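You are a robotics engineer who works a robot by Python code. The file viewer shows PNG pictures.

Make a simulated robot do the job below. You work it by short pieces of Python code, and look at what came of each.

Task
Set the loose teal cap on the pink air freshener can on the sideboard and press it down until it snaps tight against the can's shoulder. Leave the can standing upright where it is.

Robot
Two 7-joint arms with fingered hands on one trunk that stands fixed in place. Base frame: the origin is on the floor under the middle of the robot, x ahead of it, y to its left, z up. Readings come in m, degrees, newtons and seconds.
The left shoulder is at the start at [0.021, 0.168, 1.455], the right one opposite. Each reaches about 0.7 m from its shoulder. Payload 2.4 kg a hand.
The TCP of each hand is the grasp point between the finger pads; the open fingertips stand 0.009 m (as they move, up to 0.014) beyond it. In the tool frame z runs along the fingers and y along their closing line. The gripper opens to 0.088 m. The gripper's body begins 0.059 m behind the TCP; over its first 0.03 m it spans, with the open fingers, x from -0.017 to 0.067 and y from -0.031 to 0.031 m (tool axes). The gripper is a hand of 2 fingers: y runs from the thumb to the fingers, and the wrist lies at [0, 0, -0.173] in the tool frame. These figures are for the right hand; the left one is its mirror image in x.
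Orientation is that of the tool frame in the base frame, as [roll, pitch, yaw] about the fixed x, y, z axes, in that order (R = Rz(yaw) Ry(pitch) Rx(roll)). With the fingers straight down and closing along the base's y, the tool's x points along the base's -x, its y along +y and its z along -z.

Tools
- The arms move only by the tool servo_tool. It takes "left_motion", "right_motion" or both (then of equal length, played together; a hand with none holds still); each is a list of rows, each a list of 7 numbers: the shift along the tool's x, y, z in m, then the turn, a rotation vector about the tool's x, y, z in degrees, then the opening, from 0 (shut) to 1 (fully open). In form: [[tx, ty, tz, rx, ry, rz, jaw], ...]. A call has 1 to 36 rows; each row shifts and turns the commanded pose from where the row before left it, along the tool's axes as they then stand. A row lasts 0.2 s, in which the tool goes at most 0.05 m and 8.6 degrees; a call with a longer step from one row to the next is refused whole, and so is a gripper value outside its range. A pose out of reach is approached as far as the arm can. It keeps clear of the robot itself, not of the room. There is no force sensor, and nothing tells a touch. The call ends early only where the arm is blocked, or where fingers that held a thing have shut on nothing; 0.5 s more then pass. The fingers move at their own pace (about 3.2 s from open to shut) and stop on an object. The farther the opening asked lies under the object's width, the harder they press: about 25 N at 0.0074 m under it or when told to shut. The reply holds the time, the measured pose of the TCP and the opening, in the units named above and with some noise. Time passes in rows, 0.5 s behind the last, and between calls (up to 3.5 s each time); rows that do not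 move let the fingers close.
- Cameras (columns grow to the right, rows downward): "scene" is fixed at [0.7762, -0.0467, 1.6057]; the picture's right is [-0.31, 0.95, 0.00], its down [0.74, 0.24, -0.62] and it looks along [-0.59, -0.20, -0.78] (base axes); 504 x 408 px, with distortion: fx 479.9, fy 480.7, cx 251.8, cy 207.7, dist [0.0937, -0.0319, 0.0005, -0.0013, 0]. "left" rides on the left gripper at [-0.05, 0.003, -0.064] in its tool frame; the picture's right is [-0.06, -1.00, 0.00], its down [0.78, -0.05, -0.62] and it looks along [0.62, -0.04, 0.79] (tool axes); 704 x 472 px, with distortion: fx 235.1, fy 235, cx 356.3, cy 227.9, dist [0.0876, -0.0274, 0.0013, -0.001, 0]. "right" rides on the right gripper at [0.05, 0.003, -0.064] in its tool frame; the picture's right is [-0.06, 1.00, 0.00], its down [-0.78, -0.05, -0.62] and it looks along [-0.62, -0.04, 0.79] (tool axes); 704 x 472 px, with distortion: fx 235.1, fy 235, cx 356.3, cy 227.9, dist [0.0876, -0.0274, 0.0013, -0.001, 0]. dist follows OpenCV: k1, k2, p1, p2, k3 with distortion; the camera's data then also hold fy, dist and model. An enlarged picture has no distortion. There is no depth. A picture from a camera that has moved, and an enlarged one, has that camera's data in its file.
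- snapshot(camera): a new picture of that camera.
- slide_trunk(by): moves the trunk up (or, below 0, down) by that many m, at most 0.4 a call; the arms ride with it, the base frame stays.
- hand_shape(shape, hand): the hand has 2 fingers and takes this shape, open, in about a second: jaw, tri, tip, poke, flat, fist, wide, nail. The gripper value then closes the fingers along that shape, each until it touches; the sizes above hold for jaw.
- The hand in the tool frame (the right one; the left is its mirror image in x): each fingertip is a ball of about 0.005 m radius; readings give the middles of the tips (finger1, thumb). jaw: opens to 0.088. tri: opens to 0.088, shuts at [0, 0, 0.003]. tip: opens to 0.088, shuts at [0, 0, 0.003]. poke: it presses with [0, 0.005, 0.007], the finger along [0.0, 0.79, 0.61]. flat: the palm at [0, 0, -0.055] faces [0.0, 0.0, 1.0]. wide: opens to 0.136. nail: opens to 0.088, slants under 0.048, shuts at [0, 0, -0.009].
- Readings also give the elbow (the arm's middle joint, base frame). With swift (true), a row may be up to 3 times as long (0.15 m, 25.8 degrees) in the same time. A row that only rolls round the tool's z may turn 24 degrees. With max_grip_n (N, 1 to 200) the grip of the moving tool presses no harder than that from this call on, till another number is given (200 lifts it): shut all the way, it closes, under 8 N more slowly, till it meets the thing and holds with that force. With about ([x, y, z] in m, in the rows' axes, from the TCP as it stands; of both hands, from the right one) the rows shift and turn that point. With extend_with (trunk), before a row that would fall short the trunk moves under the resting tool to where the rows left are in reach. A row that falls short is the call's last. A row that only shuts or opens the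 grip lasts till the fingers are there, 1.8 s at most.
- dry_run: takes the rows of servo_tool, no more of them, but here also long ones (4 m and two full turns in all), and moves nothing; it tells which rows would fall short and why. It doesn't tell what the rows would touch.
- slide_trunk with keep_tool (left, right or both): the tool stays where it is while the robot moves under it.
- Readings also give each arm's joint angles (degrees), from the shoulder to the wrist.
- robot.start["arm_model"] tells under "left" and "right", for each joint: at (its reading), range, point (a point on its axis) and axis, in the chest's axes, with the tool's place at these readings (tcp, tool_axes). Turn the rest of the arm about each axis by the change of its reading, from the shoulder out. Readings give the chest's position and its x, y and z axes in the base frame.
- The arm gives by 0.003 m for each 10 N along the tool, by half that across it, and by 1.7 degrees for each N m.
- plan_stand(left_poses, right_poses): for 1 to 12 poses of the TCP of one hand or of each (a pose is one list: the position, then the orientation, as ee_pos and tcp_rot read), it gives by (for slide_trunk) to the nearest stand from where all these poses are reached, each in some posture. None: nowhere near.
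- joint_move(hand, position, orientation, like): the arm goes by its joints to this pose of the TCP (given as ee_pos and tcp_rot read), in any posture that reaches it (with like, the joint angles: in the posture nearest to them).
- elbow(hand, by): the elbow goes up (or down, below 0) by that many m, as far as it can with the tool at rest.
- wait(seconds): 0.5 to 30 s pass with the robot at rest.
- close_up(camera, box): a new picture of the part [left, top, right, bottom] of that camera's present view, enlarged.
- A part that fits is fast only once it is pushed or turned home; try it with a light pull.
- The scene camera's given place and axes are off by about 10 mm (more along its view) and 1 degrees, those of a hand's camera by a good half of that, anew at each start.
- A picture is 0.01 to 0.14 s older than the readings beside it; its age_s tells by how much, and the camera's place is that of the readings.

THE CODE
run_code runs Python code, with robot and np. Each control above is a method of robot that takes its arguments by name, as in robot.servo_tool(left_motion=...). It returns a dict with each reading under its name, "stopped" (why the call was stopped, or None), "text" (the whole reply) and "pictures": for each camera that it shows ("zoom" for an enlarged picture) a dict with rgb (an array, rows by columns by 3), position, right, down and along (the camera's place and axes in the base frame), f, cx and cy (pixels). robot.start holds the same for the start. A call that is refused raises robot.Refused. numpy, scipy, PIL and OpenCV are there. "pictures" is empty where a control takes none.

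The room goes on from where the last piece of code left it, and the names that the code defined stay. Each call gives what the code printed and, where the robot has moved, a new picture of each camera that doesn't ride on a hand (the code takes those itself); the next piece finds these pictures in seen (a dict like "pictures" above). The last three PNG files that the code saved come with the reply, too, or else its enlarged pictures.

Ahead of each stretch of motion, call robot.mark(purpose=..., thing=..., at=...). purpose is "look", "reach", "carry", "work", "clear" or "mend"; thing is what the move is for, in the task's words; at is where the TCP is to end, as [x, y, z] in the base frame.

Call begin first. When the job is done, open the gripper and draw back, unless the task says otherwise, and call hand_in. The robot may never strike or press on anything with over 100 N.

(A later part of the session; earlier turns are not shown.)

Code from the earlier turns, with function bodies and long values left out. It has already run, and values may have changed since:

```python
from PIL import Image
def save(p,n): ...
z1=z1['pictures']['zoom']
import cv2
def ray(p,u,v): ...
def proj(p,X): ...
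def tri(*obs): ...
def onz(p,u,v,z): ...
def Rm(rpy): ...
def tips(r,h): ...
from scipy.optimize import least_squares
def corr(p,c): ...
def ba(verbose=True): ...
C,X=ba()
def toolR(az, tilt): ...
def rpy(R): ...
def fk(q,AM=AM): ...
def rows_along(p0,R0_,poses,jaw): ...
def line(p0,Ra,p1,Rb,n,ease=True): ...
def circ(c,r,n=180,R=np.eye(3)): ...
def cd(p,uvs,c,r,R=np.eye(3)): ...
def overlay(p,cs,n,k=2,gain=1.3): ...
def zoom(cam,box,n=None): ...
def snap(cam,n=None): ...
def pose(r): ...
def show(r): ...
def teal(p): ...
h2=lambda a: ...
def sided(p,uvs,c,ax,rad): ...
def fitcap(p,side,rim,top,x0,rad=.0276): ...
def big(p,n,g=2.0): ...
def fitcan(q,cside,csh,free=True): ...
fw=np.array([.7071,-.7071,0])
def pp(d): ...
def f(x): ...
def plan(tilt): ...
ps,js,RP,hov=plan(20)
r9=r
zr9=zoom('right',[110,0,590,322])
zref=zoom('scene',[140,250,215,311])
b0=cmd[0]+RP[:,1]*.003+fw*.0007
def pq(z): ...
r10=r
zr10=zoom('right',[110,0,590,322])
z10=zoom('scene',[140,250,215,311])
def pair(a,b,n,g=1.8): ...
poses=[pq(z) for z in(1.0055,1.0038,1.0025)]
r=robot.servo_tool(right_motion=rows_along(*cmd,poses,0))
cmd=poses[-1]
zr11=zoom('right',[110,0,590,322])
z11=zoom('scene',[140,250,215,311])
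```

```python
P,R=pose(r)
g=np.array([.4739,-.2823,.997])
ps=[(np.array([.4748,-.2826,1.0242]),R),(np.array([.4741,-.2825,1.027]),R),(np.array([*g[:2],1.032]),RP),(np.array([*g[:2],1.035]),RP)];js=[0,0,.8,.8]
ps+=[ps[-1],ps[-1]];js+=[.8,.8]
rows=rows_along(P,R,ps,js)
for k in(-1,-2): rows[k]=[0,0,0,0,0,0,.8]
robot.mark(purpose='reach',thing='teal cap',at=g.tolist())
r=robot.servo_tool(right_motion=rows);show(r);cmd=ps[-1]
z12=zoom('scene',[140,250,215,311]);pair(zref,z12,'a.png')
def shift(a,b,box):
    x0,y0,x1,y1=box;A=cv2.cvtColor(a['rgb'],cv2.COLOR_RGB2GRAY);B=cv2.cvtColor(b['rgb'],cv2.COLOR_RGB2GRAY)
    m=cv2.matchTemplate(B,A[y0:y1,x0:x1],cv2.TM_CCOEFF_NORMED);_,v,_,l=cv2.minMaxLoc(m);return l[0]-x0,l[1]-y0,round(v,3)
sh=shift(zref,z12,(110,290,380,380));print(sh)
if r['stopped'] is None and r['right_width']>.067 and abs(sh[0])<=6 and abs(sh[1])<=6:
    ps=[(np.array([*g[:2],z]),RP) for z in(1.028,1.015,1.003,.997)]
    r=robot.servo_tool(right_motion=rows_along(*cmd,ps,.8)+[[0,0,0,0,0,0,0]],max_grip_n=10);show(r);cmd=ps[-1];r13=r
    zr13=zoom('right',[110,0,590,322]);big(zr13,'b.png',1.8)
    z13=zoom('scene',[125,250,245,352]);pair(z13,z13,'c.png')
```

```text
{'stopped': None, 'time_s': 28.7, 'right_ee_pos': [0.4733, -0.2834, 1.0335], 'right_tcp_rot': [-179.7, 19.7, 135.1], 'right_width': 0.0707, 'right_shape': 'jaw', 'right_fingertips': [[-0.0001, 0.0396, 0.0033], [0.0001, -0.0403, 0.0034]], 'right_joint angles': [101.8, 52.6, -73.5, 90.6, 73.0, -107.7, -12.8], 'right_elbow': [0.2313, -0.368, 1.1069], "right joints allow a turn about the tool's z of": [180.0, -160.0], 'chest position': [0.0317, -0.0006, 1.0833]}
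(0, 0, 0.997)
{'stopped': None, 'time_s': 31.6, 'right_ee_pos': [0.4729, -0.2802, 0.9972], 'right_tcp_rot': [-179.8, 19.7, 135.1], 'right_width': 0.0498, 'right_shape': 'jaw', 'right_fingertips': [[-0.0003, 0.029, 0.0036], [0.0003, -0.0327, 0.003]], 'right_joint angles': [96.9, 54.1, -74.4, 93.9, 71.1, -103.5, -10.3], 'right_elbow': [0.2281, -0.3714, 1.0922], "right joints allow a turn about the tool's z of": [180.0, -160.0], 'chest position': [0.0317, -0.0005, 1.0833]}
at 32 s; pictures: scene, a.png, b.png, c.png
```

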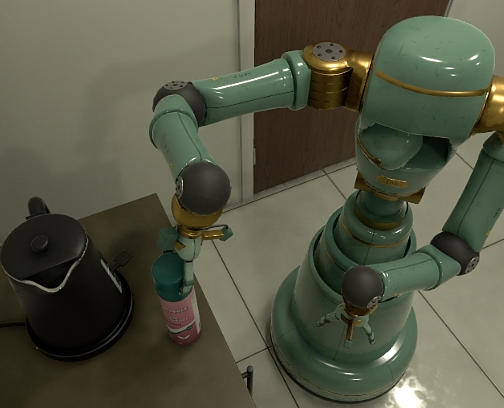

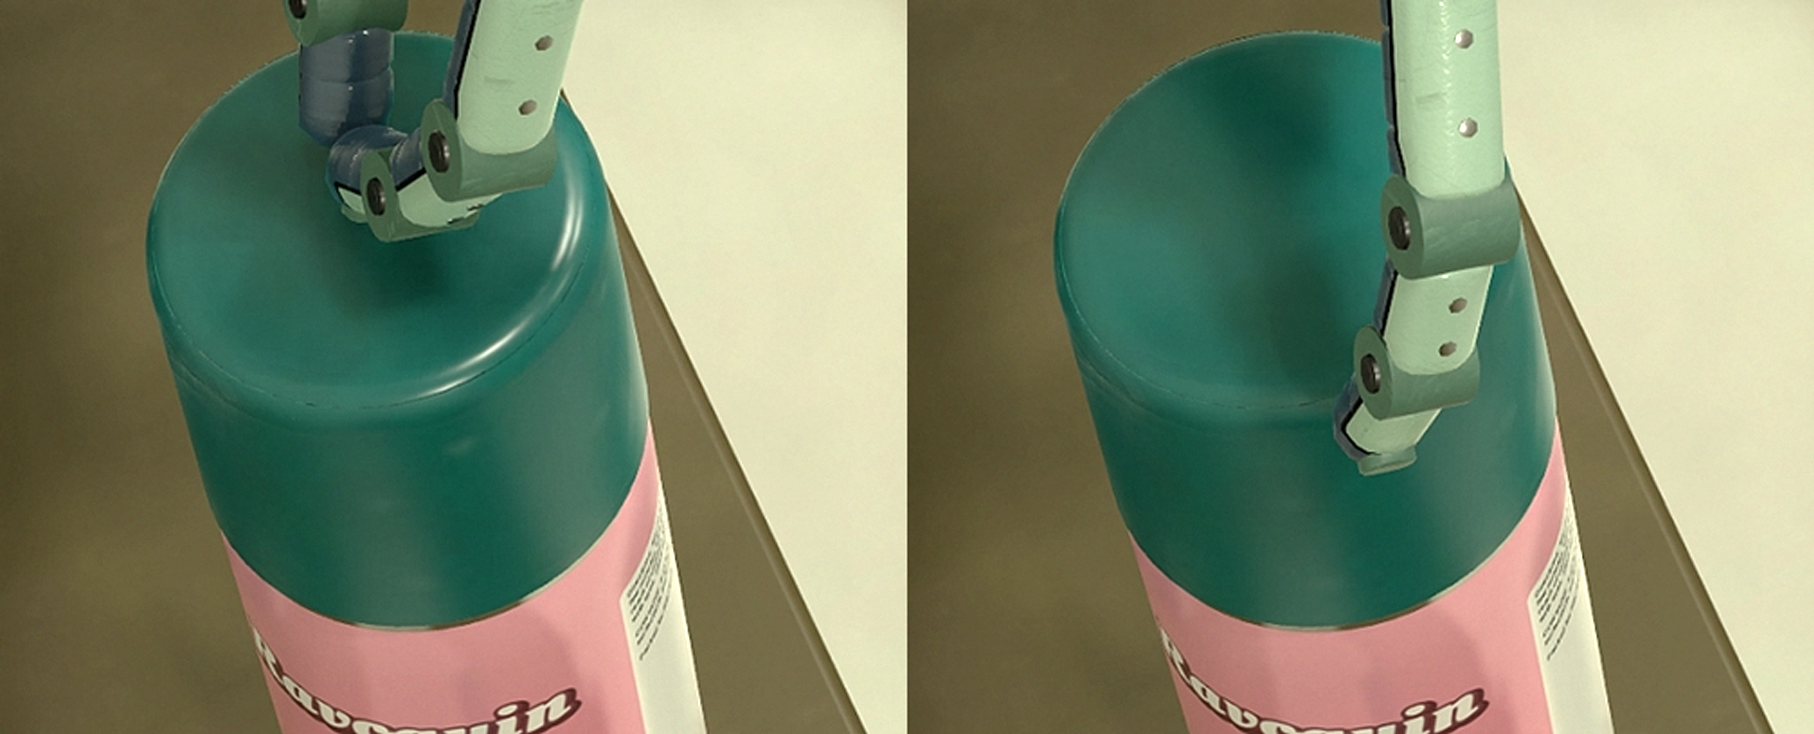

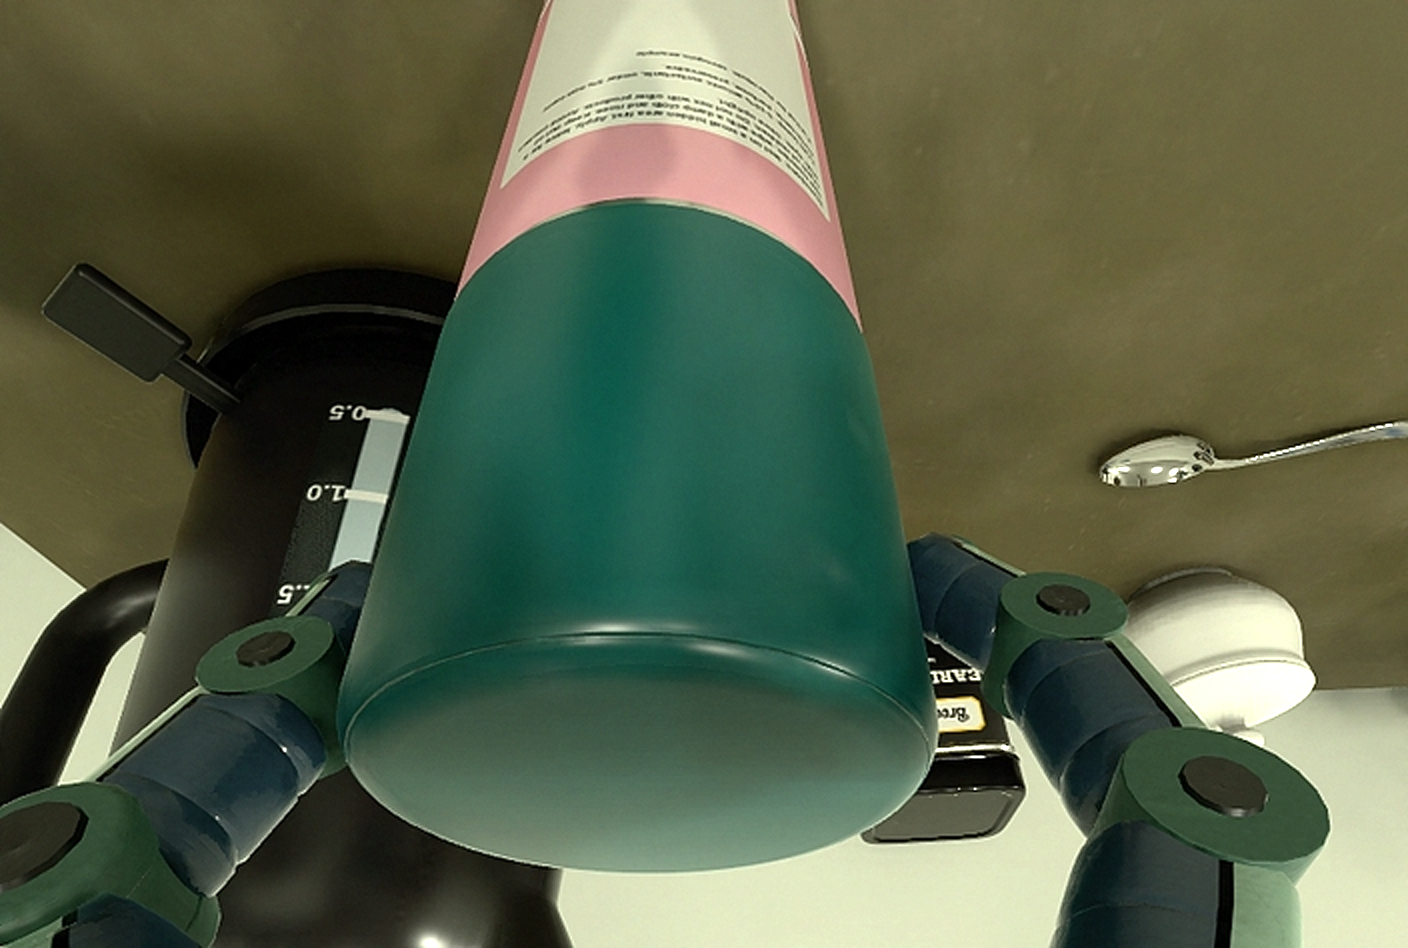

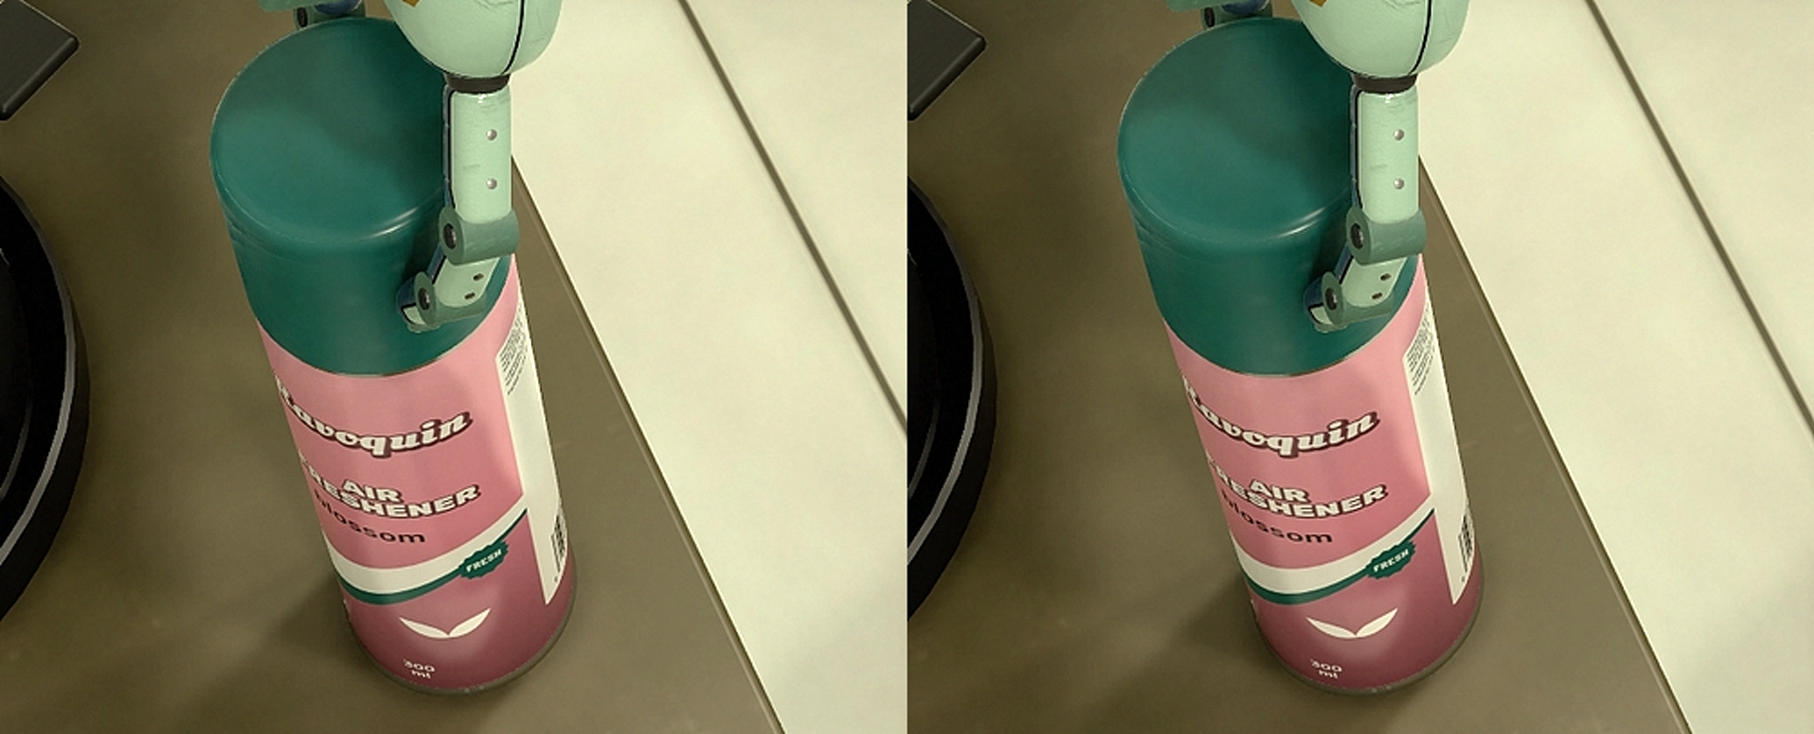

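```python
ps=[(cmd[0]+[0,0,d],RP) for d in(.002,.004,.006)]
robot.mark(purpose='work',thing='teal cap',at=ps[-1][0].tolist())
r=robot.servo_tool(right_motion=rows_along(*cmd,ps,0));show(r);cmd=ps[-1];r14=r
zr14=zoom('right',[110,0,590,322]);big(zr14,'a.png',1.8)
z14=zoom('scene',[125,250,245,352]);pair(z13,z14,'b.png')
print('label',shift(z13,z14,(170,220,270,300)),'foot',shift(z13,z14,(210,335,280,385)),'cap',shift(z13,z14,(110,30,160,130)),'in hand view',shift(zr13,zr14,(260,20,410,90)))
```

```text
{'stopped': None, 'time_s': 32.4, 'right_ee_pos': [0.4728, -0.2818, 1.0002], 'right_tcp_rot': [-179.8, 19.7, 135.1], 'right_width': 0.0492, 'right_shape': 'jaw', 'right_fingertips': [[-0.0003, 0.029, 0.0036], [0.0003, -0.0327, 0.003]], 'right_joint angles': [97.2, 54.1, -74.2, 93.6, 71.2, -103.9, -10.6], 'right_elbow': [0.2311, -0.3718, 1.0895], "right joints allow a turn about the tool's z of": [180.0, -160.0], 'chest position': [0.032, -0.0008, 1.0833]}
label (-3, -5, 0.808) foot (-1, -6, 0.948) cap (-5, -3, 0.85) in hand view (-2, -3, 0.9)
at 32 s; pictures: scene, a.png, b.png
```

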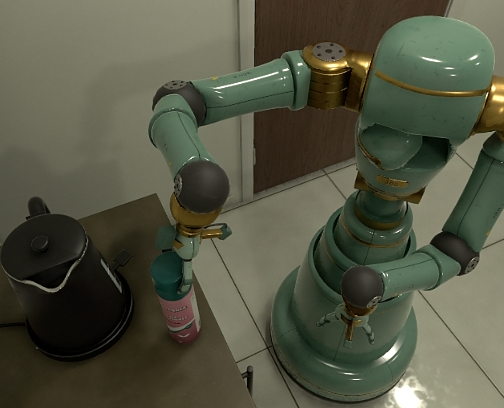

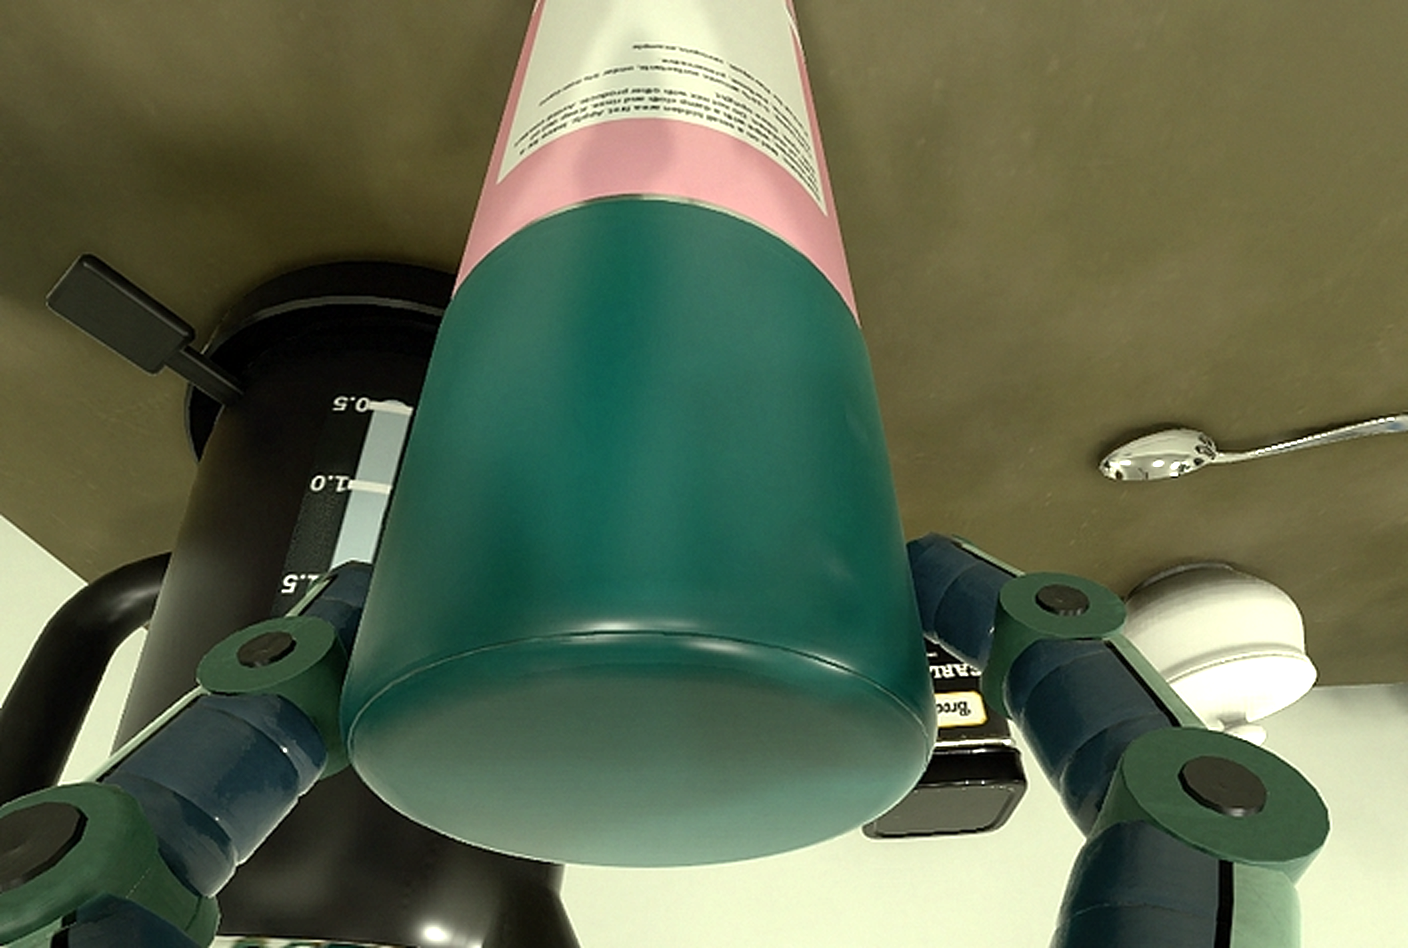

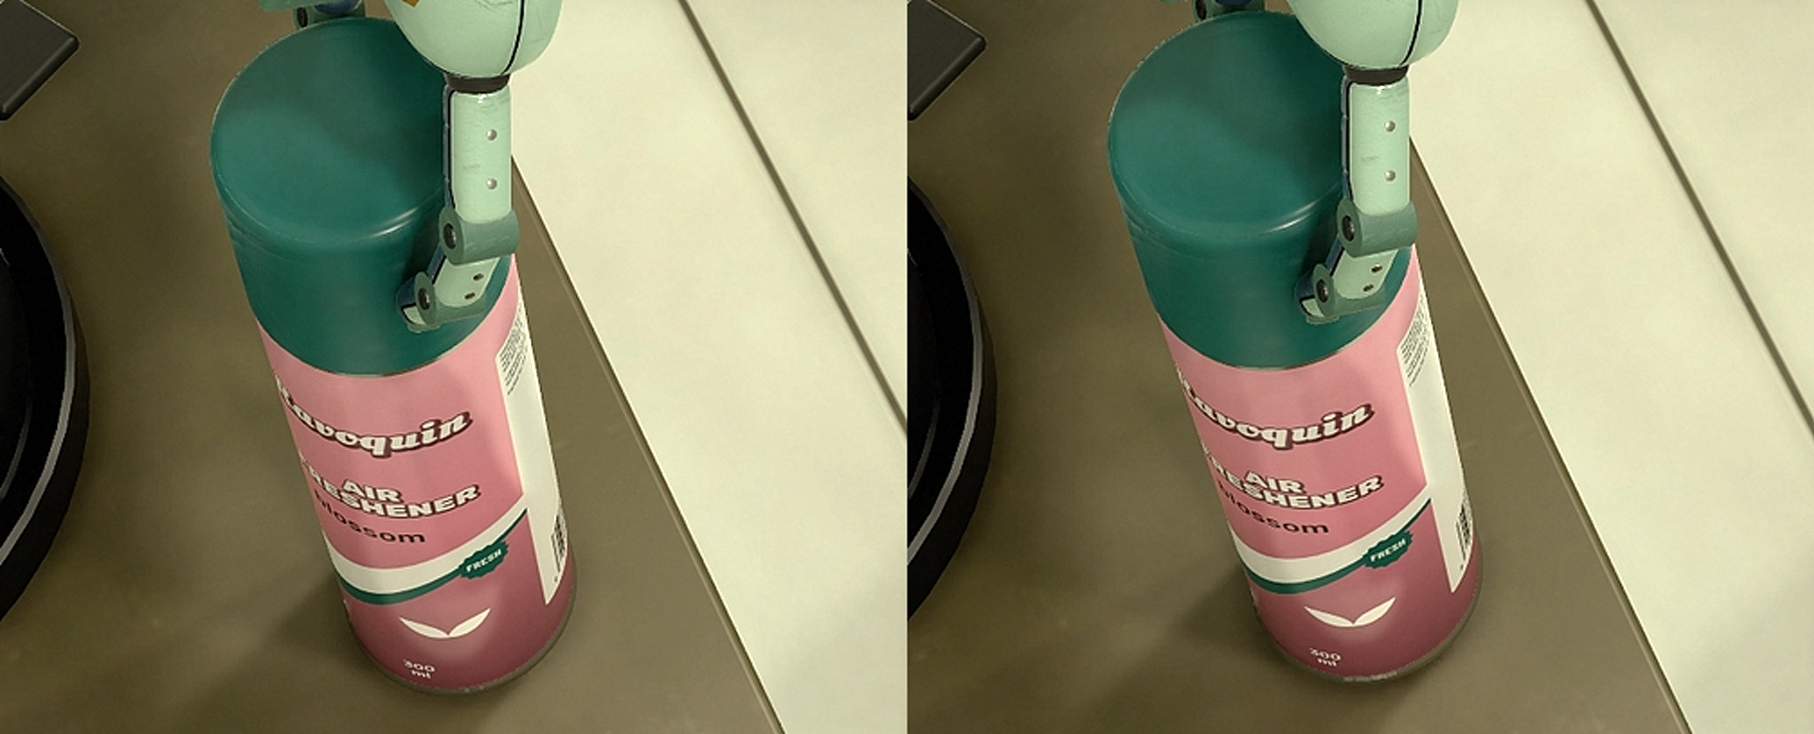

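```python
ps=[(cmd[0]-[0,0,d],RP) for d in(.0025,.005,.0065)]
base=ps[-1][0]
out=[(base+[0,0,z]-fw*b,toolR(-45,t)) for z,b,t in[(.006,0,20),(.02,.002,20),(.04,.007,22),(.06,.016,27),(.078,.028,33),(.092,.04,39),(.1,.048,44),(.103,.051,46)]]
rows1=rows_along(*cmd,ps,0);rows2=[[0,0,0,0,0,0,1]]+rows_along(base,RP,out,1)
d=robot.dry_run(right_motion=rows1+rows2);print(d['text'])
if d['text'].startswith('every row'):
    robot.mark(purpose='carry',thing='pink air freshener can',at=base.tolist())
    r=robot.servo_tool(right_motion=rows1);show(r)
    robot.mark(purpose='clear',thing='teal cap',at=out[-1][0].tolist())
    r=robot.servo_tool(right_motion=rows2);show(r)
    zf=zoom('scene',[120,255,250,408]);pair(z1,zf,'a.png',1.6);print(shift(z1,zf,(195,135,265,240)))
    z15=zoom('scene',[140,250,215,311]);pair(zref,z15,'b.png')
    big(snap('right'),'c.png',1.6)
```

```text
every row is in reach
right fingertips at the last pose, as now bent (base frame): [[0.46, -0.228, 1.094], [0.415, -0.271, 1.095]]
{'stopped': None, 'time_s': 33.3, 'right_ee_pos': [0.4732, -0.2823, 0.9959], 'right_tcp_rot': [-179.8, 19.8, 135.1], 'right_width': 0.0491, 'right_shape': 'jaw', 'right_fingertips': [[-0.0004, 0.0279, 0.0041], [0.0003, -0.0327, 0.003]], 'right_joint angles': [96.7, 54.1, -74.3, 93.7, 70.9, -103.4, -10.5], 'right_elbow': [0.2268, -0.3703, 1.0923], "right joints allow a turn about the tool's z of": [190.0, -160.0], 'chest position': [0.0304, -0.0014, 1.0839]}
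{'stopped': None, 'time_s': 36.4, 'right_ee_pos': [0.4375, -0.248, 1.0967], 'right_tcp_rot': [-179.9, 45.9, 134.8], 'right_width': 0.088, 'right_shape': 'jaw', 'right_fingertips': [[-0.0003, 0.0505, 0.0037], [0.0001, -0.0496, 0.0025]], 'right_joint angles': [123.6, 52.3, -93.6, 114.3, 66.4, -109.9, 6.1], 'right_elbow': [0.216, -0.3627, 1.1666], "right joints allow a turn about the tool's z of": [170.0, -180.0], 'chest position': [0.0308, -0.0015, 1.0843]}
(-1, -4, 0.92)
at 36 s; pictures: scene, a.png, b.png, c.png
```

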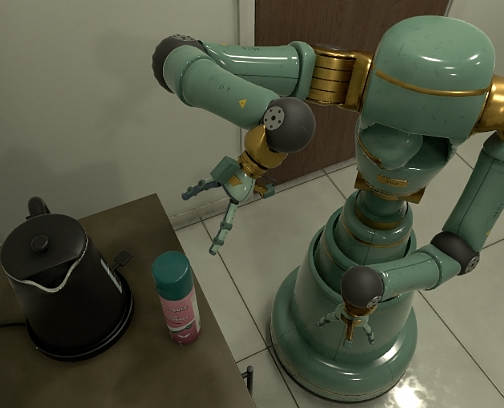

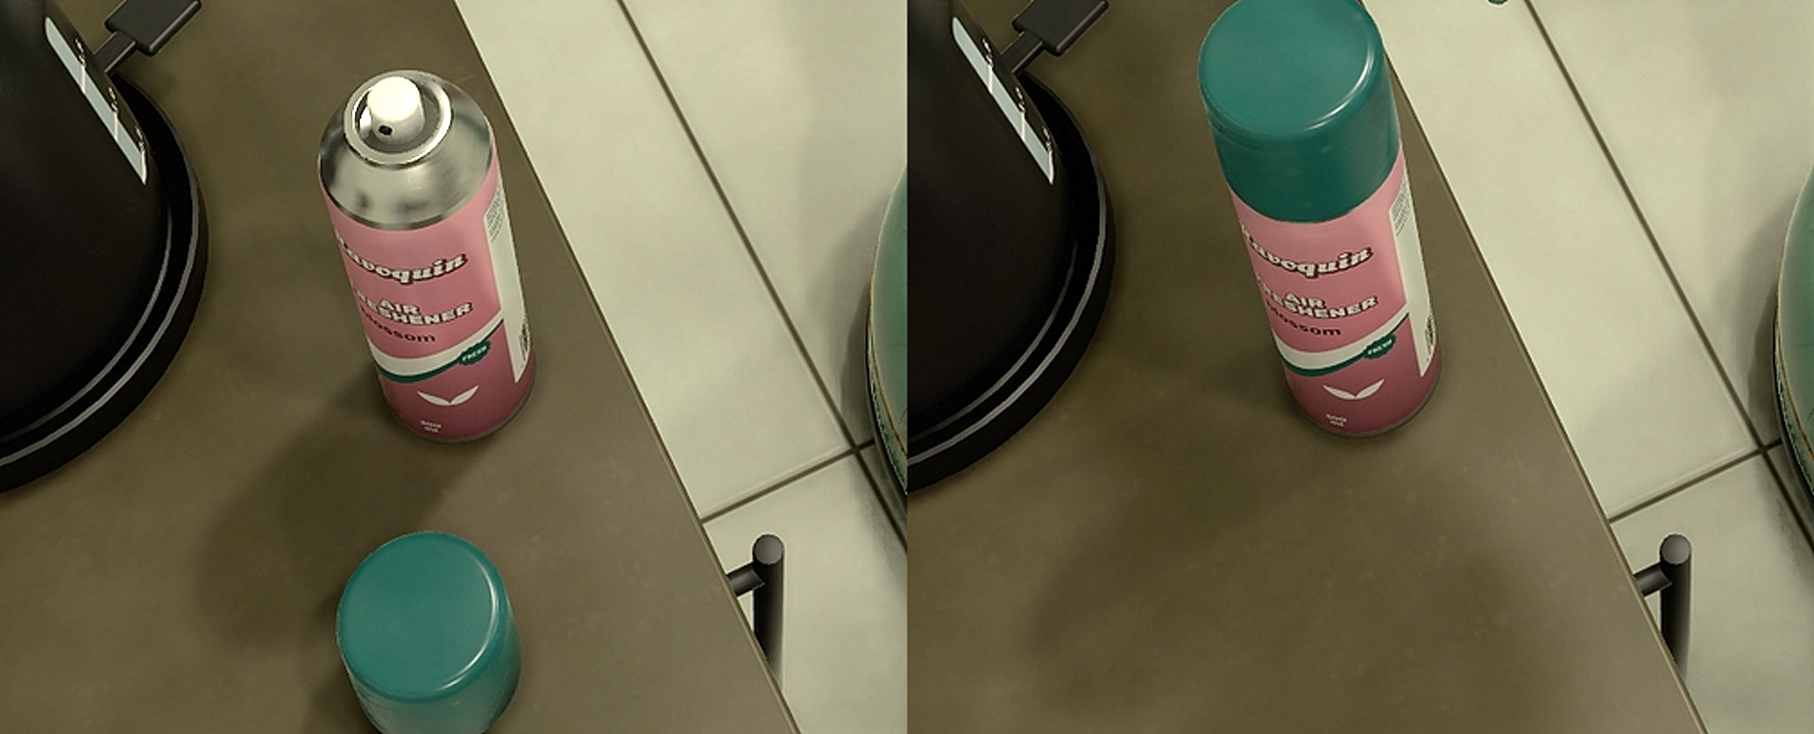

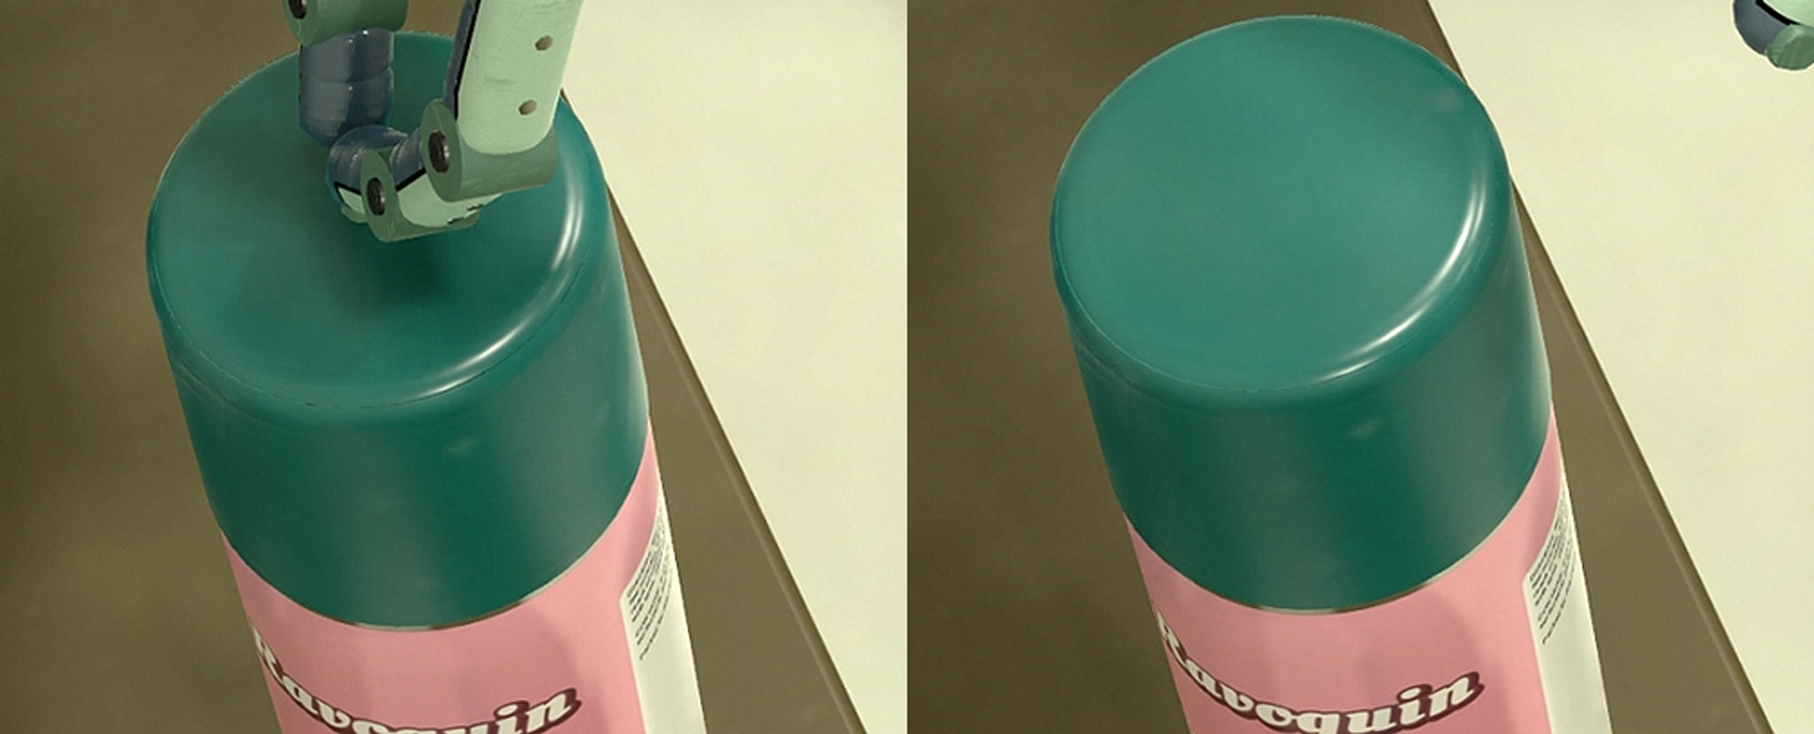

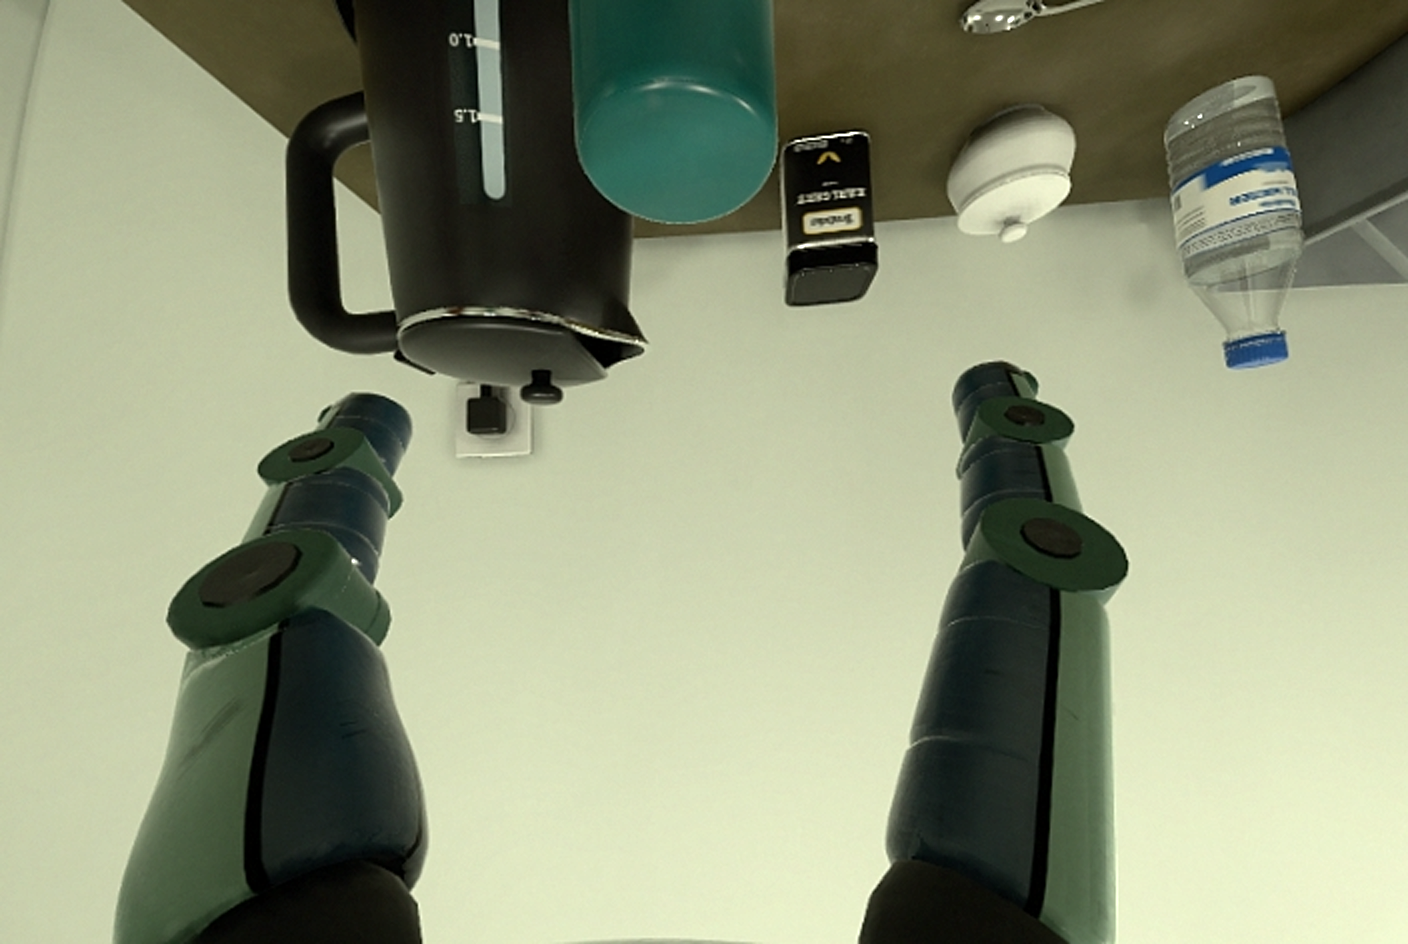

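Request:
hand_in()

```text
Handed in.
```

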